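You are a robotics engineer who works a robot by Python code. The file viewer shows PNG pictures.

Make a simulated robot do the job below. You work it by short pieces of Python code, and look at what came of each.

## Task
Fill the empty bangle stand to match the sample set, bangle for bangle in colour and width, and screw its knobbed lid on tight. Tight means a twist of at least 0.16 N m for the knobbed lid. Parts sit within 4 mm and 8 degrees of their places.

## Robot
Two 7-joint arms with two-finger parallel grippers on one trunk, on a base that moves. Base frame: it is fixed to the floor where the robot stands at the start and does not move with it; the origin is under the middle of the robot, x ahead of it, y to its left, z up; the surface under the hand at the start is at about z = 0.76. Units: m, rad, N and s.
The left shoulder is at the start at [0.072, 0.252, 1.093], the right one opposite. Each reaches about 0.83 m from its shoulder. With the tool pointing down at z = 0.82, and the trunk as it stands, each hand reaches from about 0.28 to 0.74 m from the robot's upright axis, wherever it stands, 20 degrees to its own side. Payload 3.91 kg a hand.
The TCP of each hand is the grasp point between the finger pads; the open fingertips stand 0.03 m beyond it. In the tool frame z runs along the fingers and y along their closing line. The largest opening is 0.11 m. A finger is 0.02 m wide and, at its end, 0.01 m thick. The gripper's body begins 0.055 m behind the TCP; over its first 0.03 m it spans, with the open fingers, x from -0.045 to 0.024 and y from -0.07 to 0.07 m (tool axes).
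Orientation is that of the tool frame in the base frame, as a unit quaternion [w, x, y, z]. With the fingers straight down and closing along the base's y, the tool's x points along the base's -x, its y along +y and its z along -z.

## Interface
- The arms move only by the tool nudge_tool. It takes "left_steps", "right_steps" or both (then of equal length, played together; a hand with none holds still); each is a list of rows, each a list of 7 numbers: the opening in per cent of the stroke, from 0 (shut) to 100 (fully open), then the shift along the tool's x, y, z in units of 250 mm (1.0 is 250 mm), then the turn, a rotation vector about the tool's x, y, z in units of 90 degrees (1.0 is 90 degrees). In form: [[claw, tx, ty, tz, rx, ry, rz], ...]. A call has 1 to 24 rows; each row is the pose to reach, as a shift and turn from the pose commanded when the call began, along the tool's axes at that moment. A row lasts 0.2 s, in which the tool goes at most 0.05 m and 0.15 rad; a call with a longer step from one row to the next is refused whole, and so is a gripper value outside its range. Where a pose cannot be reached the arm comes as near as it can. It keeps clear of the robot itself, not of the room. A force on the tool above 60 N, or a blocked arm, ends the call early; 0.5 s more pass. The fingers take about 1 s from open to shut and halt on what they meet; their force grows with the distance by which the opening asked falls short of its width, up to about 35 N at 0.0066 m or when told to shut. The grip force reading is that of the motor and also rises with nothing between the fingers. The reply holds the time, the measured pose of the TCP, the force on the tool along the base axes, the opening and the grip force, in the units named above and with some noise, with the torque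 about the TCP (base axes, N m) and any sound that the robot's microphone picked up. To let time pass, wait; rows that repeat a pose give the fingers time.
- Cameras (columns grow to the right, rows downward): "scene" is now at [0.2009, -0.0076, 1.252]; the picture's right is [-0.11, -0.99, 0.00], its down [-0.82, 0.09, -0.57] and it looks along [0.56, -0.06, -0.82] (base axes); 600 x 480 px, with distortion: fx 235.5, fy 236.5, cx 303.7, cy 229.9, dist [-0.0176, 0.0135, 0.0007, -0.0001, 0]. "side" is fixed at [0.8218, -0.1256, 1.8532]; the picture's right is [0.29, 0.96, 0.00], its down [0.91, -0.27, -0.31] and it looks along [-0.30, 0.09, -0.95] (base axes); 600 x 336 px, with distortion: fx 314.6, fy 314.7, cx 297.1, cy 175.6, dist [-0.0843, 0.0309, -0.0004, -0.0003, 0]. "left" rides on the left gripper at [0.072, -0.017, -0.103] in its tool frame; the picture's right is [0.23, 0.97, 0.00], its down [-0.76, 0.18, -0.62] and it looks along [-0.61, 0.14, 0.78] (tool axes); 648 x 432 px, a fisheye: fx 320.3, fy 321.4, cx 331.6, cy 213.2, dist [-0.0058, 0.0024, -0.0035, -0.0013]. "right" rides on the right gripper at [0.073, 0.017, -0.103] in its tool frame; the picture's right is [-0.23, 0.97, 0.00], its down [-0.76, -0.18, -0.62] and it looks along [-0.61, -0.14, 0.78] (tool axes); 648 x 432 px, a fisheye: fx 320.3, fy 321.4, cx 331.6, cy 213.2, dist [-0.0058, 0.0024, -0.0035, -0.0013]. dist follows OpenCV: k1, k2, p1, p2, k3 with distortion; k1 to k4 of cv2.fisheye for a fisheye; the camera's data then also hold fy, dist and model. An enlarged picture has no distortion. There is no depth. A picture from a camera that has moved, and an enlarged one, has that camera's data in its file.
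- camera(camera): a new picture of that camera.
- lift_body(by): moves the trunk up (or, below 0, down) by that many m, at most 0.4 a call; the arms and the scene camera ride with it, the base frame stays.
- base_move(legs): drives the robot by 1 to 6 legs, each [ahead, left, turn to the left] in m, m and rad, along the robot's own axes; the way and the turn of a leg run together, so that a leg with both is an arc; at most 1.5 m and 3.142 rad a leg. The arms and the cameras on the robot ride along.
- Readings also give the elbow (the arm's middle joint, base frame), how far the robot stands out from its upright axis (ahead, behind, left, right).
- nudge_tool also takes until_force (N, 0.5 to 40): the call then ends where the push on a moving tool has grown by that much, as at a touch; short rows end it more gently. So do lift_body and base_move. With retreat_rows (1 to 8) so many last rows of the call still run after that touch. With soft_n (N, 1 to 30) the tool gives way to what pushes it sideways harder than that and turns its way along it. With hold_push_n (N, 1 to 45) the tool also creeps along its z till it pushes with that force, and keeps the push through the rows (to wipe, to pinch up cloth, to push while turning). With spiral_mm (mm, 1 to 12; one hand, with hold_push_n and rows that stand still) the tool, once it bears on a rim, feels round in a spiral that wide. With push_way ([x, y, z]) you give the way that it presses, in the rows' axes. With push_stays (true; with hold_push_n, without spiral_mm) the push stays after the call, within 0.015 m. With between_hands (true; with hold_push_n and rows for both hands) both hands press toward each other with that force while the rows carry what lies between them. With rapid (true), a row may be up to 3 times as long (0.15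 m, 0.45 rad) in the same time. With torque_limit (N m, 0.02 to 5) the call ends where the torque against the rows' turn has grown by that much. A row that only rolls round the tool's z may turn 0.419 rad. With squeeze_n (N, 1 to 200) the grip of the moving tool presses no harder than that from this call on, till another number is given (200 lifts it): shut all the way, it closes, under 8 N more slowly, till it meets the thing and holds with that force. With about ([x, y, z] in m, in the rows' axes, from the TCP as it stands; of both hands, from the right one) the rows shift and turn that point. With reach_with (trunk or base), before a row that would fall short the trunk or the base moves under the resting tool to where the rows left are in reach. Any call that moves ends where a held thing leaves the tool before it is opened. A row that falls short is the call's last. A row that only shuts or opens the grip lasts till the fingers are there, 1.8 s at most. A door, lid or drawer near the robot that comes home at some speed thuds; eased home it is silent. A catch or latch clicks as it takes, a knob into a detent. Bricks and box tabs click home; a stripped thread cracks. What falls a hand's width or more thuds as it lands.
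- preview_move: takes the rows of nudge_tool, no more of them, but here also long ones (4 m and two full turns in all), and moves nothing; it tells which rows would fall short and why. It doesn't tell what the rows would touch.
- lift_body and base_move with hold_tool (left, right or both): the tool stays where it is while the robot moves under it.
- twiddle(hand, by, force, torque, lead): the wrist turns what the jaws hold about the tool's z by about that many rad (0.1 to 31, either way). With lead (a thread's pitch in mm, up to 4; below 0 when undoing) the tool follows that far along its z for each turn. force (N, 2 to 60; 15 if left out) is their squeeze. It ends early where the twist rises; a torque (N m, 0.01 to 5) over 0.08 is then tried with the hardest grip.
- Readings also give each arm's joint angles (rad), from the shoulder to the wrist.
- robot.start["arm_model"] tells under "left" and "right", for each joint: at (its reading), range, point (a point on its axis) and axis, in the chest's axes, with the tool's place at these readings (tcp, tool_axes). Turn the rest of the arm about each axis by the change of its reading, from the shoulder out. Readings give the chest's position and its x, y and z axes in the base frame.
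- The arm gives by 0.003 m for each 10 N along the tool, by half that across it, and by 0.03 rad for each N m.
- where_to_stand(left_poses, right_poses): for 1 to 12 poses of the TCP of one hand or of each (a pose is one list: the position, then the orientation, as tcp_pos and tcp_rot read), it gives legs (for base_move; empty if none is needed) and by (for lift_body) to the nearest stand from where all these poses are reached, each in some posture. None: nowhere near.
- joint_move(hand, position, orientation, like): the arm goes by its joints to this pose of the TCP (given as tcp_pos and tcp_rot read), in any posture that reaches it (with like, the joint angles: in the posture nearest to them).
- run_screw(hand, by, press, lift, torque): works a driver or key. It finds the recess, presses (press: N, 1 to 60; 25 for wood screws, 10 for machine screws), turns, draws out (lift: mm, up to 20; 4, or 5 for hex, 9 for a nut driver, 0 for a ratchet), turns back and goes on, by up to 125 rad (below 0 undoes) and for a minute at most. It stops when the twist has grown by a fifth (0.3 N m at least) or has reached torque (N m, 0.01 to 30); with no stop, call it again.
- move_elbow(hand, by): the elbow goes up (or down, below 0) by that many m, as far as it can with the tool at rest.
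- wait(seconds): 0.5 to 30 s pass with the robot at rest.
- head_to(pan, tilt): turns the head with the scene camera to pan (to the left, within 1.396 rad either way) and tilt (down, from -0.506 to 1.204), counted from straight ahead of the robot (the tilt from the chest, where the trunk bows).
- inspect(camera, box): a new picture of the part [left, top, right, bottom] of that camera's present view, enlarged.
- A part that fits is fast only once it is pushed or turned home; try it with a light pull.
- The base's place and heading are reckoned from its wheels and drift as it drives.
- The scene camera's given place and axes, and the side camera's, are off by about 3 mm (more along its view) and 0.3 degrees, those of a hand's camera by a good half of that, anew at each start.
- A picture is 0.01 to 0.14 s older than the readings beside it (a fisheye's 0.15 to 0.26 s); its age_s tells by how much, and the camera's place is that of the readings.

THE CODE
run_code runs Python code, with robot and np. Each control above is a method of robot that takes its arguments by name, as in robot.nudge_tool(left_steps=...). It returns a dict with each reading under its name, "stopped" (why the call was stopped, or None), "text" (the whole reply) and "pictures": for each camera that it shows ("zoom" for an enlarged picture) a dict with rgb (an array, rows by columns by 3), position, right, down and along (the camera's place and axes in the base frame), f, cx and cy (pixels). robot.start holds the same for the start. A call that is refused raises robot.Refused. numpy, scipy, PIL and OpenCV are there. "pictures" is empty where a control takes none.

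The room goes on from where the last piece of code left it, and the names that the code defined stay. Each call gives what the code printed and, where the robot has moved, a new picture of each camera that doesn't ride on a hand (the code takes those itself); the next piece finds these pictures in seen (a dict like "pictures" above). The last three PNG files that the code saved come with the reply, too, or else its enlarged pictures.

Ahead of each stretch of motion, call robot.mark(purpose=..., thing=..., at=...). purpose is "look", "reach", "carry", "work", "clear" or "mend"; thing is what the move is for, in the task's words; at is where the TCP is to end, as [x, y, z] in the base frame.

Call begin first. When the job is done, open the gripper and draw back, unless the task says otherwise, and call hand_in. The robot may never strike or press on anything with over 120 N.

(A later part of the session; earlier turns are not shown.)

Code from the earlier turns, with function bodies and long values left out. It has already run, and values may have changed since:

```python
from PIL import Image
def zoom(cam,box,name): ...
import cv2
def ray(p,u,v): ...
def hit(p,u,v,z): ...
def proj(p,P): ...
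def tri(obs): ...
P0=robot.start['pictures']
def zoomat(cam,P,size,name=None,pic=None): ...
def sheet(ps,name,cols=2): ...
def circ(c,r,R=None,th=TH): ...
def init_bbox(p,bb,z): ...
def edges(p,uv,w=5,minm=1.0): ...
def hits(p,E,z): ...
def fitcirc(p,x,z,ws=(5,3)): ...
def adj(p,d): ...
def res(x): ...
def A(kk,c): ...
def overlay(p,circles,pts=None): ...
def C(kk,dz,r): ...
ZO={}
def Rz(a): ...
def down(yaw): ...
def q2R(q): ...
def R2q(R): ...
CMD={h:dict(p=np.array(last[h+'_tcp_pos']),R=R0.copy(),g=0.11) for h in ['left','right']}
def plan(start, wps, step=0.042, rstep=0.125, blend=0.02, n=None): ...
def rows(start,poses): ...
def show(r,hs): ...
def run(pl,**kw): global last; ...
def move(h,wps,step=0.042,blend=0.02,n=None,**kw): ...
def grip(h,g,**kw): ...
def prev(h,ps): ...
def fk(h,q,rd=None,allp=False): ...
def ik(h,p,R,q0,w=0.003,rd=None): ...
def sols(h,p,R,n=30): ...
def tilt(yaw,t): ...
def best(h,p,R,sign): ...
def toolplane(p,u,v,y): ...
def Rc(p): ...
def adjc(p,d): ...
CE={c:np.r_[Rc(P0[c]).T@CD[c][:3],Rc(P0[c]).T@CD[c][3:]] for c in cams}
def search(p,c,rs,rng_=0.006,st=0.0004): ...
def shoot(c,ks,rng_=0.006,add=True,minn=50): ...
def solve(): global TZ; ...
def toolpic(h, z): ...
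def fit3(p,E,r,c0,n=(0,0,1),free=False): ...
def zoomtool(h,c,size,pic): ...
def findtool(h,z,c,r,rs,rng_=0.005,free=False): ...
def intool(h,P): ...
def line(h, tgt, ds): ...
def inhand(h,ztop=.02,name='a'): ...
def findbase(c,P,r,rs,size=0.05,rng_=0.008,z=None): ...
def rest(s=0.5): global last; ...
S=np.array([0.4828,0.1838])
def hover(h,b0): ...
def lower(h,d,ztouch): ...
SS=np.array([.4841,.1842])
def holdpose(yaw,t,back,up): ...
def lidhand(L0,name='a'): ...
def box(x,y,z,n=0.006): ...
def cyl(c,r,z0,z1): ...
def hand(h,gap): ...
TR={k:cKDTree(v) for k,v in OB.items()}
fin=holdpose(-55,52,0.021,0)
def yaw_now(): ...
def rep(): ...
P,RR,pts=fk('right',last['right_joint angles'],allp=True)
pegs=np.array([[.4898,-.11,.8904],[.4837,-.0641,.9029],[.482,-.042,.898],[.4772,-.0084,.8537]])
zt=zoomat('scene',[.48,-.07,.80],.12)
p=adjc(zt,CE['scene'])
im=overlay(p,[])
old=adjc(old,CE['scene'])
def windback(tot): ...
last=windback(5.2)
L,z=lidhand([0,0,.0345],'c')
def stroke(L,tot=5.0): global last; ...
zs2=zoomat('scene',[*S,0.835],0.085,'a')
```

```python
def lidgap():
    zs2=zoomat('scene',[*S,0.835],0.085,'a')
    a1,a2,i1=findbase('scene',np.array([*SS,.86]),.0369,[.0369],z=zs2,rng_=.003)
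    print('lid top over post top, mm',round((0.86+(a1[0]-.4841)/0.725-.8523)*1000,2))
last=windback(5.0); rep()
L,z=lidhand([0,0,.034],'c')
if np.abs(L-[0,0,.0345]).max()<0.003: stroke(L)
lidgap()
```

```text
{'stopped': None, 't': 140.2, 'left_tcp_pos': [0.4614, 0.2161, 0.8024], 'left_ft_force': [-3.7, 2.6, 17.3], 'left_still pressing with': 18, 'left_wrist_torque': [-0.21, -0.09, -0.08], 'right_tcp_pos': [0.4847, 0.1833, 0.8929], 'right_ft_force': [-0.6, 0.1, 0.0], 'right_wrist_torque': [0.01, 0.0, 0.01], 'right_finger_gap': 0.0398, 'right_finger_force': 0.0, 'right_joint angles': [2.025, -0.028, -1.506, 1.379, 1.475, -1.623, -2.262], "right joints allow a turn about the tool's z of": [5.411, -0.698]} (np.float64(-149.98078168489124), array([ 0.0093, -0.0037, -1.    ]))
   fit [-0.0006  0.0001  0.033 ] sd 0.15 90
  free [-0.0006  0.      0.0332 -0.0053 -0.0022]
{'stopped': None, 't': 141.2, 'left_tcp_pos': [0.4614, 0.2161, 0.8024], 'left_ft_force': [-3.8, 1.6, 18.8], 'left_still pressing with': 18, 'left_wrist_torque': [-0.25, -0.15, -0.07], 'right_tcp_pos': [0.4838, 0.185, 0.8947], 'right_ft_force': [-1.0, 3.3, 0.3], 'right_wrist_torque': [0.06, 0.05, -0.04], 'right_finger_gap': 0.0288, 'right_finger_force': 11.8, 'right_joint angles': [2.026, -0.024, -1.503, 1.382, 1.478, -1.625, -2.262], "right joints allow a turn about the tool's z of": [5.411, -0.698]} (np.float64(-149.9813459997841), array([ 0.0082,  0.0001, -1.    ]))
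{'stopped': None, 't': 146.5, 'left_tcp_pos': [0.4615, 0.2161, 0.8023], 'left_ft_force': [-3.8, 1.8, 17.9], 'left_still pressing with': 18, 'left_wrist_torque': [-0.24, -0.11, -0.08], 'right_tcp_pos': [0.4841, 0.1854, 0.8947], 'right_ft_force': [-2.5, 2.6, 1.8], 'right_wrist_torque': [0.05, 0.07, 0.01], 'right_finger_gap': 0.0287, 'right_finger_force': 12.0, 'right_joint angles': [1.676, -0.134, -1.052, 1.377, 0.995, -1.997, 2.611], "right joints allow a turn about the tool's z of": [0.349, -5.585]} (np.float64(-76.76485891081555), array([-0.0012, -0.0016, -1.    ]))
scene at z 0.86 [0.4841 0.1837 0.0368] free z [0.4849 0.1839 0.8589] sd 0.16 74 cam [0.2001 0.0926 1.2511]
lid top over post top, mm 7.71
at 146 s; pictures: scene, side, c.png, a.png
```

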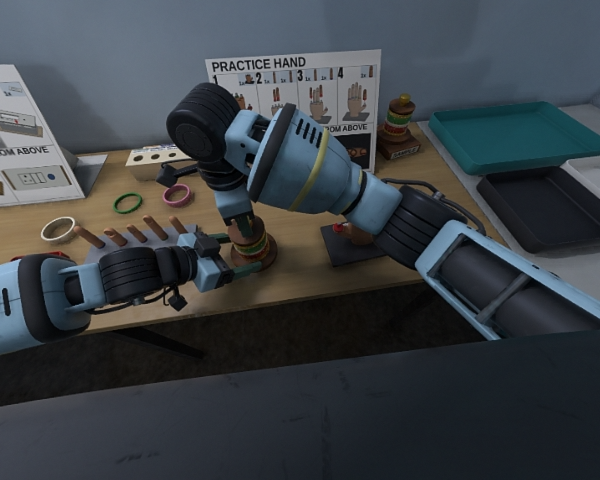

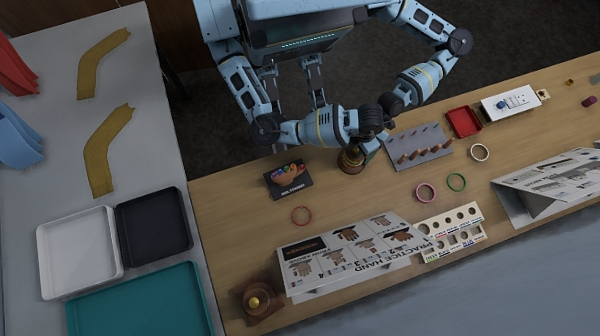

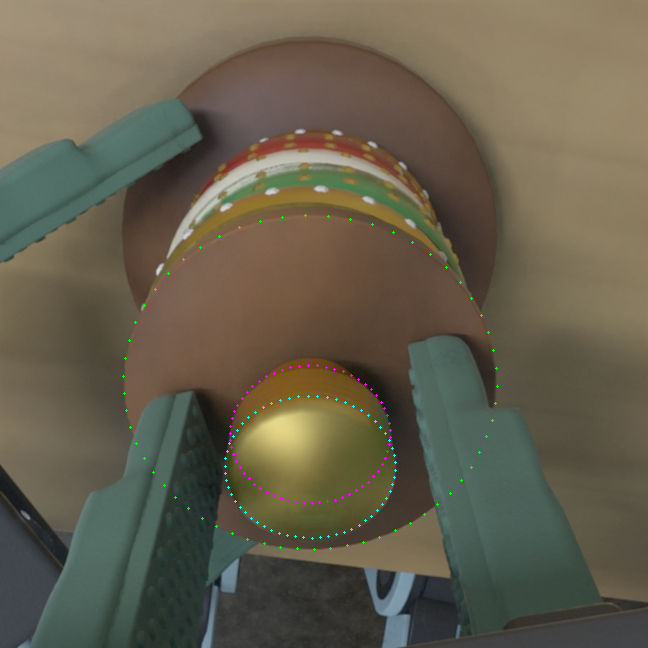

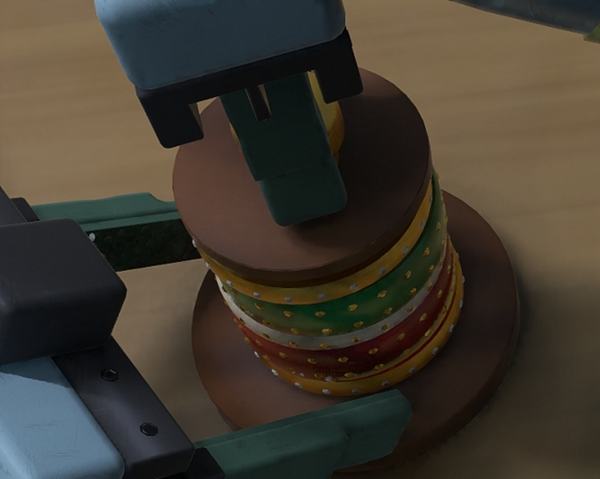

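```python
last=windback(5.0); rep()
L,z=lidhand([0,0,.034],'c')
if np.abs(L-[0,0,.0345]).max()<0.003: stroke(L)
lidgap()
```

```text
{'stopped': None, 't': 151.0, 'left_tcp_pos': [0.4615, 0.2161, 0.8023], 'left_ft_force': [-3.5, 1.9, 18.6], 'left_still pressing with': 18, 'left_wrist_torque': [-0.19, -0.11, -0.1], 'right_tcp_pos': [0.485, 0.1835, 0.8937], 'right_ft_force': [-0.1, 0.0, -0.2], 'right_wrist_torque': [0.03, -0.01, -0.02], 'right_finger_gap': 0.0397, 'right_finger_force': 0.0, 'right_joint angles': [2.03, -0.028, -1.504, 1.377, 1.478, -1.63, -2.262], "right joints allow a turn about the tool's z of": [5.411, -0.698]} (np.float64(-150.09114052521926), array([ 0.0103, -0.0076, -0.9999]))
   fit [ 0.0002 -0.0007  0.0338] sd 0.16 100
  free [ 0.0001 -0.0007  0.0341 -0.006  -0.0048]
{'stopped': None, 't': 152.2, 'left_tcp_pos': [0.4615, 0.216, 0.8023], 'left_ft_force': [-3.4, 1.8, 18.5], 'left_still pressing with': 18, 'left_wrist_torque': [-0.2, -0.07, -0.11], 'right_tcp_pos': [0.483, 0.183, 0.8945], 'right_ft_force': [0.7, -0.1, 1.6], 'right_wrist_torque': [0.01, 0.02, -0.02], 'right_finger_gap': 0.0289, 'right_finger_force': 12.2, 'right_joint angles': [2.026, -0.024, -1.501, 1.384, 1.478, -1.627, -2.258], "right joints allow a turn about the tool's z of": [5.411, -0.698]} (np.float64(-149.981645798752), array([ 0.0063, -0.0004, -1.    ]))
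{'stopped': 'stopped in row 18 (right hand): the torque grew by the amount asked; the commanded pose is now the measured one', 't': 156.2, 'left_tcp_pos': [0.4612, 0.2153, 0.802], 'left_ft_force': [-3.9, 2.1, 18.9], 'left_still pressing with': 18, 'left_wrist_torque': [-0.23, -0.1, -0.08], 'right_tcp_pos': [0.4853, 0.1837, 0.8925], 'right_ft_force': [1.2, 0.8, 0.3], 'right_wrist_torque': [-0.01, -0.04, -0.06], 'right_finger_gap': 0.0289, 'right_finger_force': 12.6, 'right_joint angles': [1.841, -0.065, -1.267, 1.381, 1.236, -1.829, 0.927], "right joints allow a turn about the tool's z of": [2.094, -3.84], 'stopped in row 18 (right hand)': 'the torque grew by the amount asked; the commanded pose is now the measured one'} (np.float64(25.071122650405915), array([ 0.0076, -0.0065, -0.9999]))
scene at z 0.86 [0.4835 0.1835 0.0368] free z [0.4842 0.1837 0.859 ] sd 0.12 81 cam [0.2007 0.0924 1.2499]
lid top over post top, mm 6.89
at 156 s; pictures: scene, side, c.png, a.png
```

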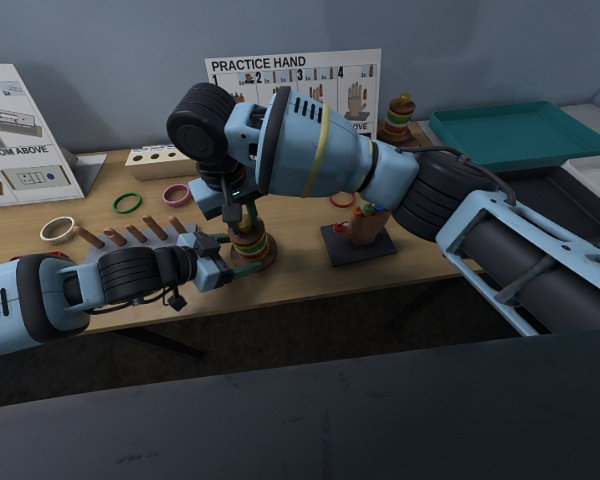

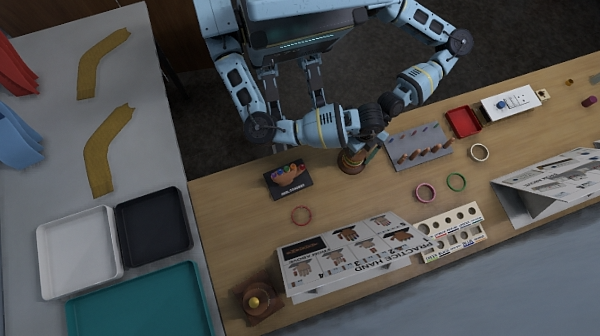

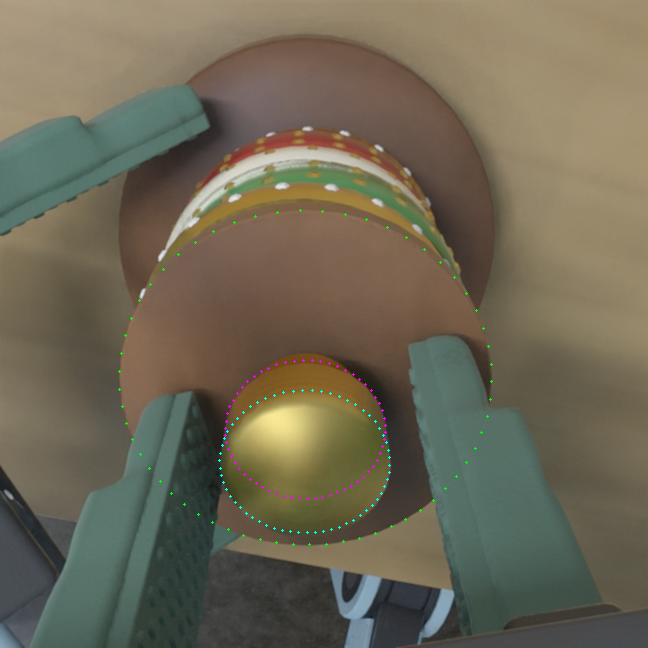

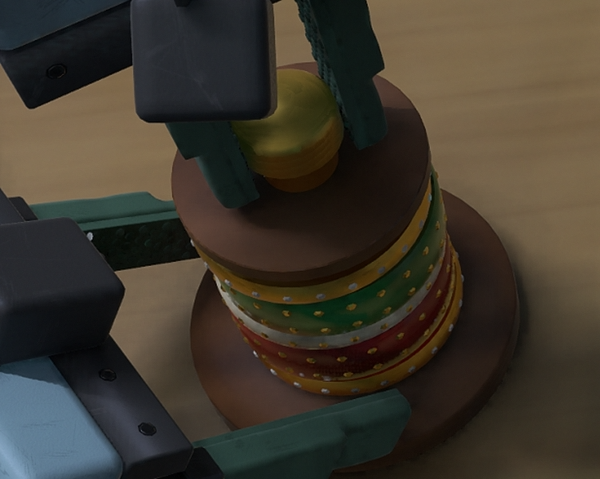

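```python
zA=zoom('left',[170,20,500,300],'b')
last=robot.nudge_tool(right_steps=[[0,0,0,0,0,0,float(0.007*(i+1)/(np.pi/2))] for i in range(20)],squeeze_n=26,torque_limit=0.25); rep(); print(last['text'])
zB=zoom('left',[170,20,500,300],'c'); lidgap()
```

```text
{'stopped': None, 't': 160.3, 'left_tcp_pos': [0.4612, 0.2153, 0.802], 'left_ft_force': [-3.5, 1.7, 18.5], 'left_still pressing with': 18, 'left_wrist_torque': [-0.18, -0.11, -0.1], 'right_tcp_pos': [0.4854, 0.1836, 0.8925], 'right_ft_force': [0.3, 0.5, 0.5], 'right_wrist_torque': [-0.03, 0.0, 0.14], 'right_finger_gap': 0.0286, 'right_finger_force': 20.5, 'right_joint angles': [1.878, -0.054, -1.314, 1.379, 1.288, -1.791, 1.066], "right joints allow a turn about the tool's z of": [1.92, -4.014]} (np.float64(17.60679881598131), array([ 0.0072, -0.007 , -0.9999]))
t: 160.3
left_tcp_pos: [0.4612, 0.2153, 0.802]
left_tcp_rot: [0.397, 0.417, 0.792, -0.205]
left_ft_force: [-3.5, 1.7, 18.5]
left_still pressing with: 18
left_wrist_torque: [-0.18, -0.11, -0.1]
left_finger_gap: 0.0857
left_finger_force: 5.1
left_joint angles: [1.552, 0.991, -1.539, 2.18, -2.492, 0.527, -2.615]
left_elbow: [0.2482, 0.6147, 0.9822]
right_tcp_pos: [0.4854, 0.1836, 0.8925]
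right_tcp_rot: [0.003, -0.153, 0.988, -0.004]
right_ft_force: [0.3, 0.5, 0.5]
right_wrist_torque: [-0.03, 0.0, 0.14]
right_finger_gap: 0.0286
right_finger_force: 20.5
right_joint angles: [1.878, -0.054, -1.314, 1.379, 1.288, -1.791, 1.066]
right_elbow: [0.3977, -0.1077, 1.0276]
right joints allow a turn about the tool's z of: [1.92, -4.014]
trunk travel left (down, up): [-0.355, 0.159]
robot x, y, heading: [0.0004, 0.0995, -0.001]
stands out: [0.531, 0.306, 0.578, 0.31]
chest position: [0.0548, 0.0998, 1.1019]
chest axes: [[0.863, 0.0009, -0.5052], [-0.001, 1.0, 0.0001], [0.5052, 0.0004, 0.863]]
head pan, tilt: [-0.106, 0.967]
scene at z 0.86 [0.4836 0.1835 0.0368] free z [0.4846 0.1838 0.8587] sd 0.13 93 cam [0.2007 0.0923 1.2497]
lid top over post top, mm 7.0
at 160 s; pictures: scene, side, b.png, c.png, a.png
```

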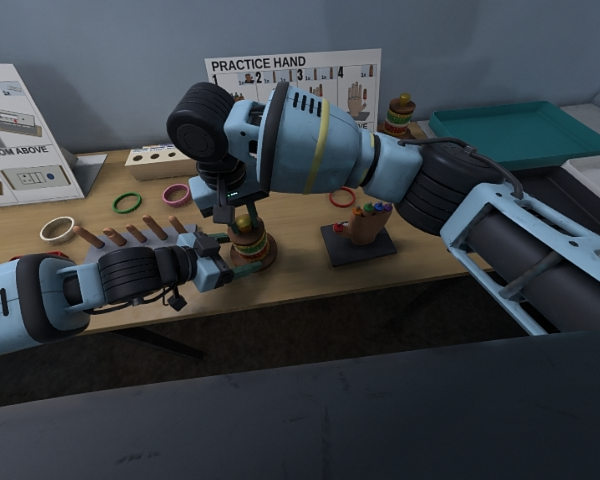

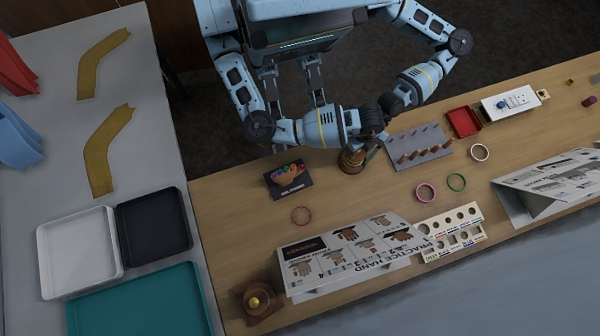

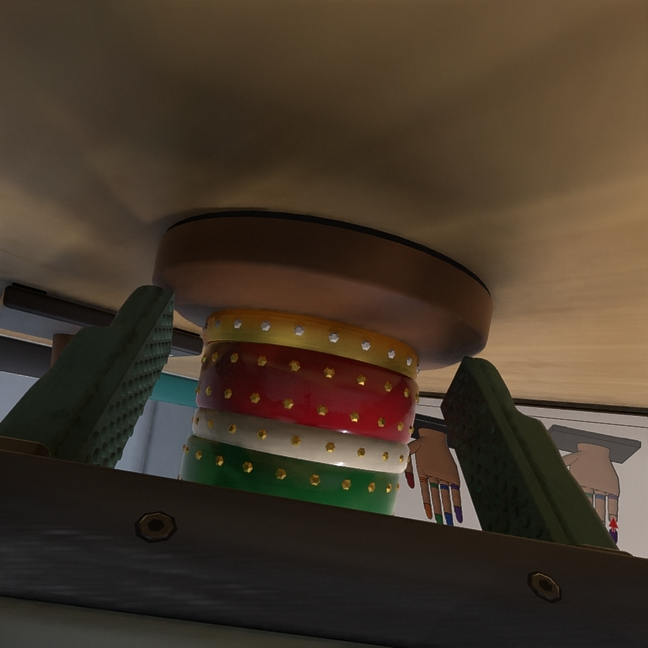

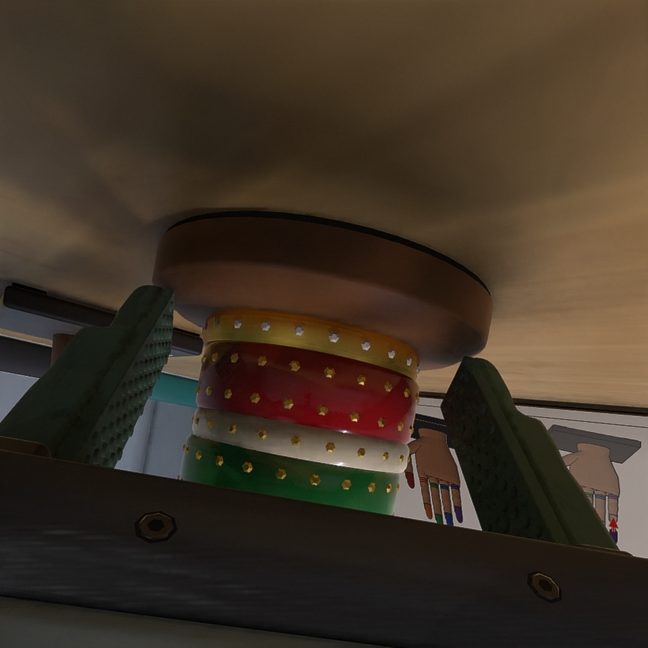

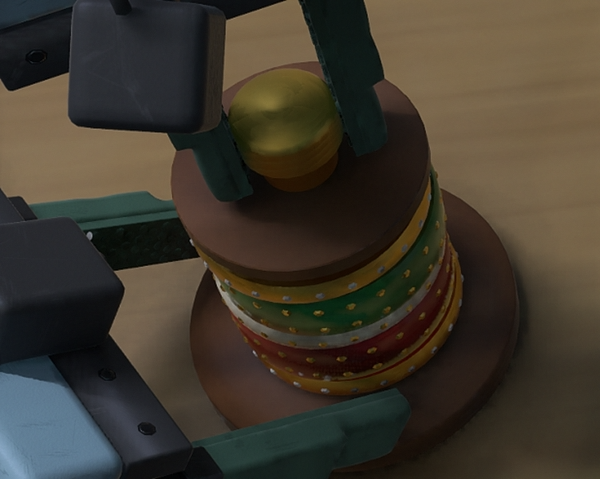

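```python
last=robot.nudge_tool(right_steps=[[0,0,0,0,0,0,float(0.015*(i+1)/(np.pi/2))] for i in range(12)],squeeze_n=32,torque_limit=0.15); rep()
zB=zoom('left',[170,20,500,300],'c'); lidgap()
```

```text
{'stopped': None, 't': 164.4, 'left_tcp_pos': [0.4612, 0.2153, 0.802], 'left_ft_force': [-3.5, 2.4, 18.8], 'left_still pressing with': 18, 'left_wrist_torque': [-0.23, -0.11, -0.06], 'right_tcp_pos': [0.4854, 0.1836, 0.8925], 'right_ft_force': [0.7, -2.3, -0.5], 'right_wrist_torque': [0.02, 0.0, 0.31], 'right_finger_gap': 0.0286, 'right_finger_force': 33.0, 'right_joint angles': [1.913, -0.049, -1.358, 1.372, 1.339, -1.758, 1.251], "right joints allow a turn about the tool's z of": [1.745, -4.189]} (np.float64(7.452105482704899), array([-0.0013, -0.0101, -0.9999]))
scene at z 0.86 [0.4836 0.1835 0.0368] free z [0.4846 0.1838 0.8587] sd 0.14 92 cam [0.2008 0.092  1.2496]
lid top over post top, mm 7.0
at 164 s; pictures: scene, side, c.png, a.png
```

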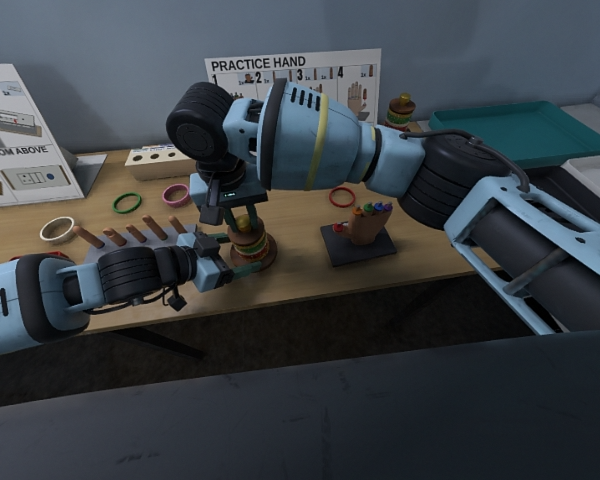

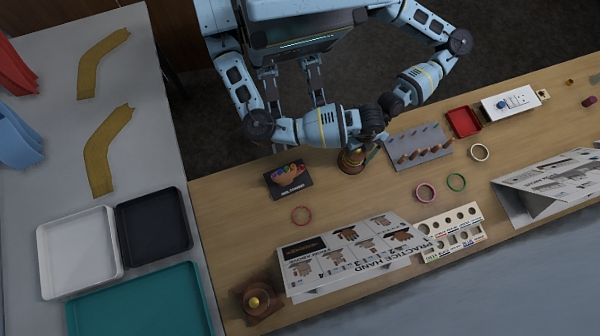

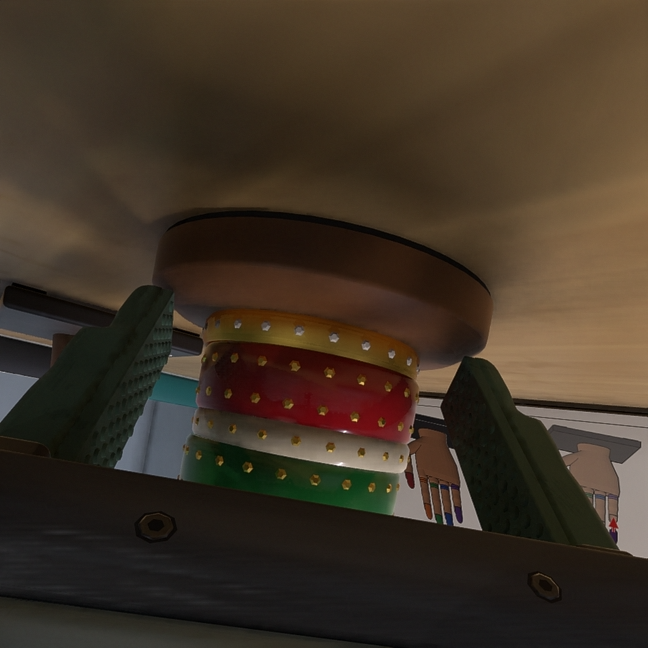

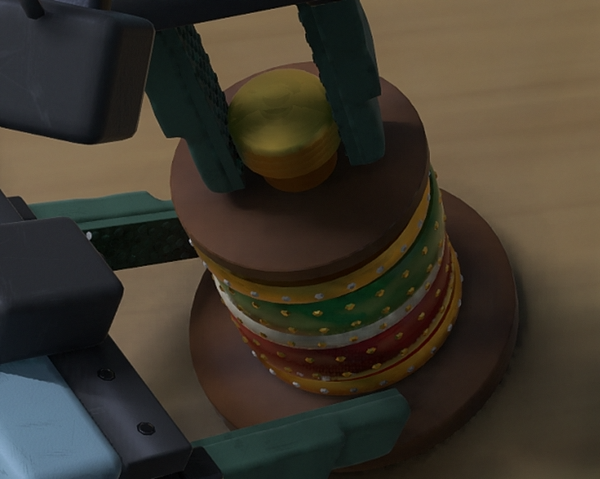

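```python
h='right'
CMD[h].update(p=np.array(last[h+'_tcp_pos']),R=q2R(last[h+'_tcp_rot']),g=0)
robot.mark(purpose='clear',thing='knobbed lid',at=[0.46,0.0,1.03])
grip(h,0.05); p=CMD[h]['p']
move(h,[([p[0],p[1],0.96],None,0.08),([0.46,0.0,1.03],None,0.11)],blend=0.014)
h='left'
CMD[h].update(p=np.array(last[h+'_tcp_pos'])-[0,0,.005],R=fin[1],g=0.086)
end=holdpose(-55,40,0.11,0.10); mid=holdpose(-55,52,0.045,0.022)
pl=plan(CMD[h],[(CMD[h]['p']+[0,0,.016],None,0.088),(*mid,0.095),(*end,0.11)],step=0.024,blend=0.005)
r=robot.preview_move(left_steps=rows(CMD[h],pl)); print(r['text'])
mins=[min(float(TR[k].query(np.vstack(list(hand('left',x['g']).values()))@x['R'].T+x['p'])[0].min()) for x in pl) for k in ['stack','board']]; print(mins)
if 'every row' in r['text'] and mins[0]>0.003 and mins[1]>0.015:
    robot.mark(purpose='clear',thing='bangle stand',at=list(map(float,end[0])))
    run({h:pl}); rest()
ims=[zoomat('scene',[*S,0.83],0.09)['rgb'],zoomat('scene',[.85,-.264,0.85],0.09)['rgb'],zoomat('right',[*S,0.83],0.08)['rgb'],zoomat('left',[*S,0.83],0.08)['rgb'][::-1,::-1]]
sheet(ims,'fin')
```

```text
t 165.1 stopped None ['left_mean force: [-3.44, 2.12, 18.27]', 'left_still pressing with: 18', 'right_mean force: [-0.09, -0.82, -0.4]', "right joints allow a turn about the tool's z of: [1.745, -4.189]"]
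  right [0.4838 0.185  0.8954] err [-0.0016  0.0014  0.0029] rot [-0.002  -0.0002 -0.008 ] F [0.1, -1.2, 0.0] T [-0.05, 0.0, -0.04] gap 0.0507 0.0 
    q [1.915, -0.049, -1.356, 1.375, 1.339, -1.759, 1.262] elbow [0.4012, -0.1081, 1.0355]
t 167.4 stopped None ['left_still pressing with: 18', "right joints allow a turn about the tool's z of: [1.745, -4.189]"]
  right [0.4537 0.0015 1.0303] err [-0.0063  0.0015  0.0003] rot [ 0.0062 -0.0036 -0.008 ] F [-0.4, 0.2, -0.2] T [0.02, -0.02, 0.01] gap 0.1092 0.0 
    q [2.311, 0.511, -1.433, 1.861, 1.817, -1.751, 1.262] elbow [0.3705, -0.2879, 1.1576]
every row is in reach
[0.006107843270576137, 0.026249372839400275]
t 169.5 stopped None ["left joints allow a turn about the tool's z of: [0.175, -5.934]"]
  left [0.4164 0.2821 0.901 ] err [ 0.0032 -0.0013 -0.0046] rot [0.0066 0.0006 0.0025] F [0.0, 0.6, 0.4] T [-0.01, 0.02, 0.01] gap 0.1095 0.1 
    q [1.878, 1.239, -1.499, 2.438, -1.925, 0.867, -2.826] elbow [0.2073, 0.6565, 1.0641]
t 170.0 stopped None ['left_mean force: [0.13, -0.05, 0.04]', 'right_mean force: [-0.23, 0.29, 0.01]']
  left [0.4162 0.2821 0.9011] err [ 0.003  -0.0013 -0.0045] rot [ 0.0031 -0.0005  0.003 ] F [1.2, -0.7, 0.1] T [0.02, 0.01, 0.03] gap 0.1095 0.0 
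    q [1.878, 1.239, -1.499, 2.438, -1.927, 0.867, -2.824] elbow [0.2073, 0.6565, 1.0641]
  right [0.4545 0.0011 1.03  ] err [-0.0055  0.0011  0.    ] rot [ 0.0022 -0.0039 -0.008 ] F [-0.2, -0.4, -0.1] T [0.01, 0.01, 0.0] gap 0.1092 0.0 
    q [2.313, 0.511, -1.433, 1.861, 1.817, -1.752, 1.264] elbow [0.3705, -0.2879, 1.1576]
[0.0547, 0.0988, 1.1014] [0.0004, 0.0994, -0.001]
fin 648 648
at 170 s; pictures: scene, side, fin.png
```

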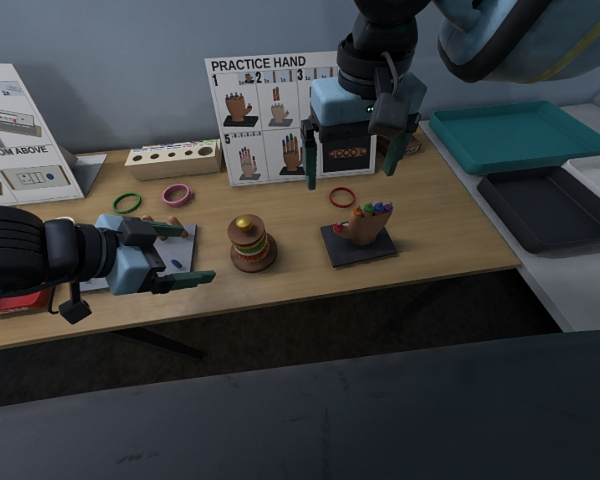

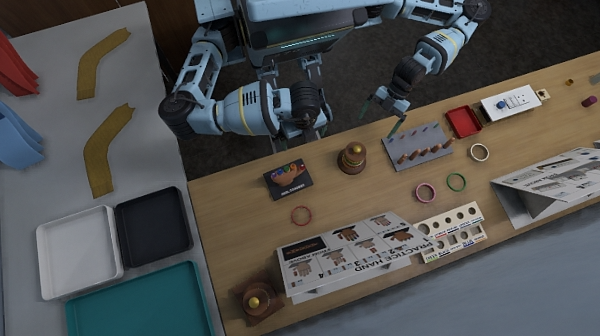

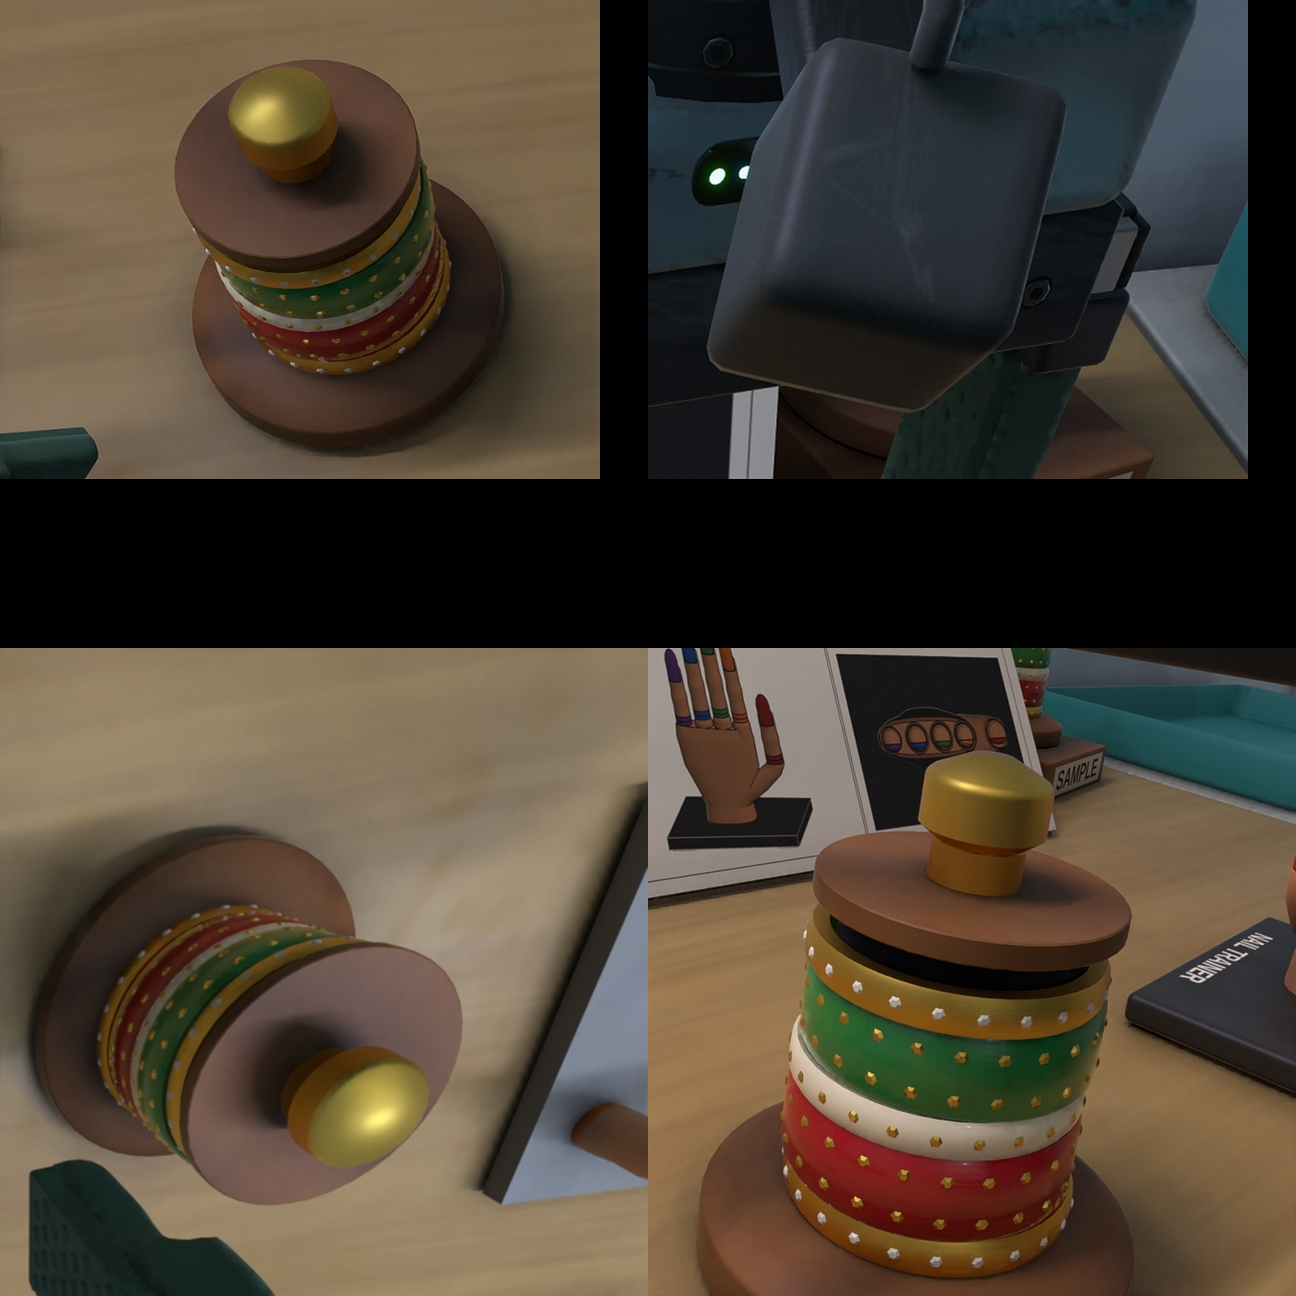

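Request:
hand_in()

```text
Handed in.
```

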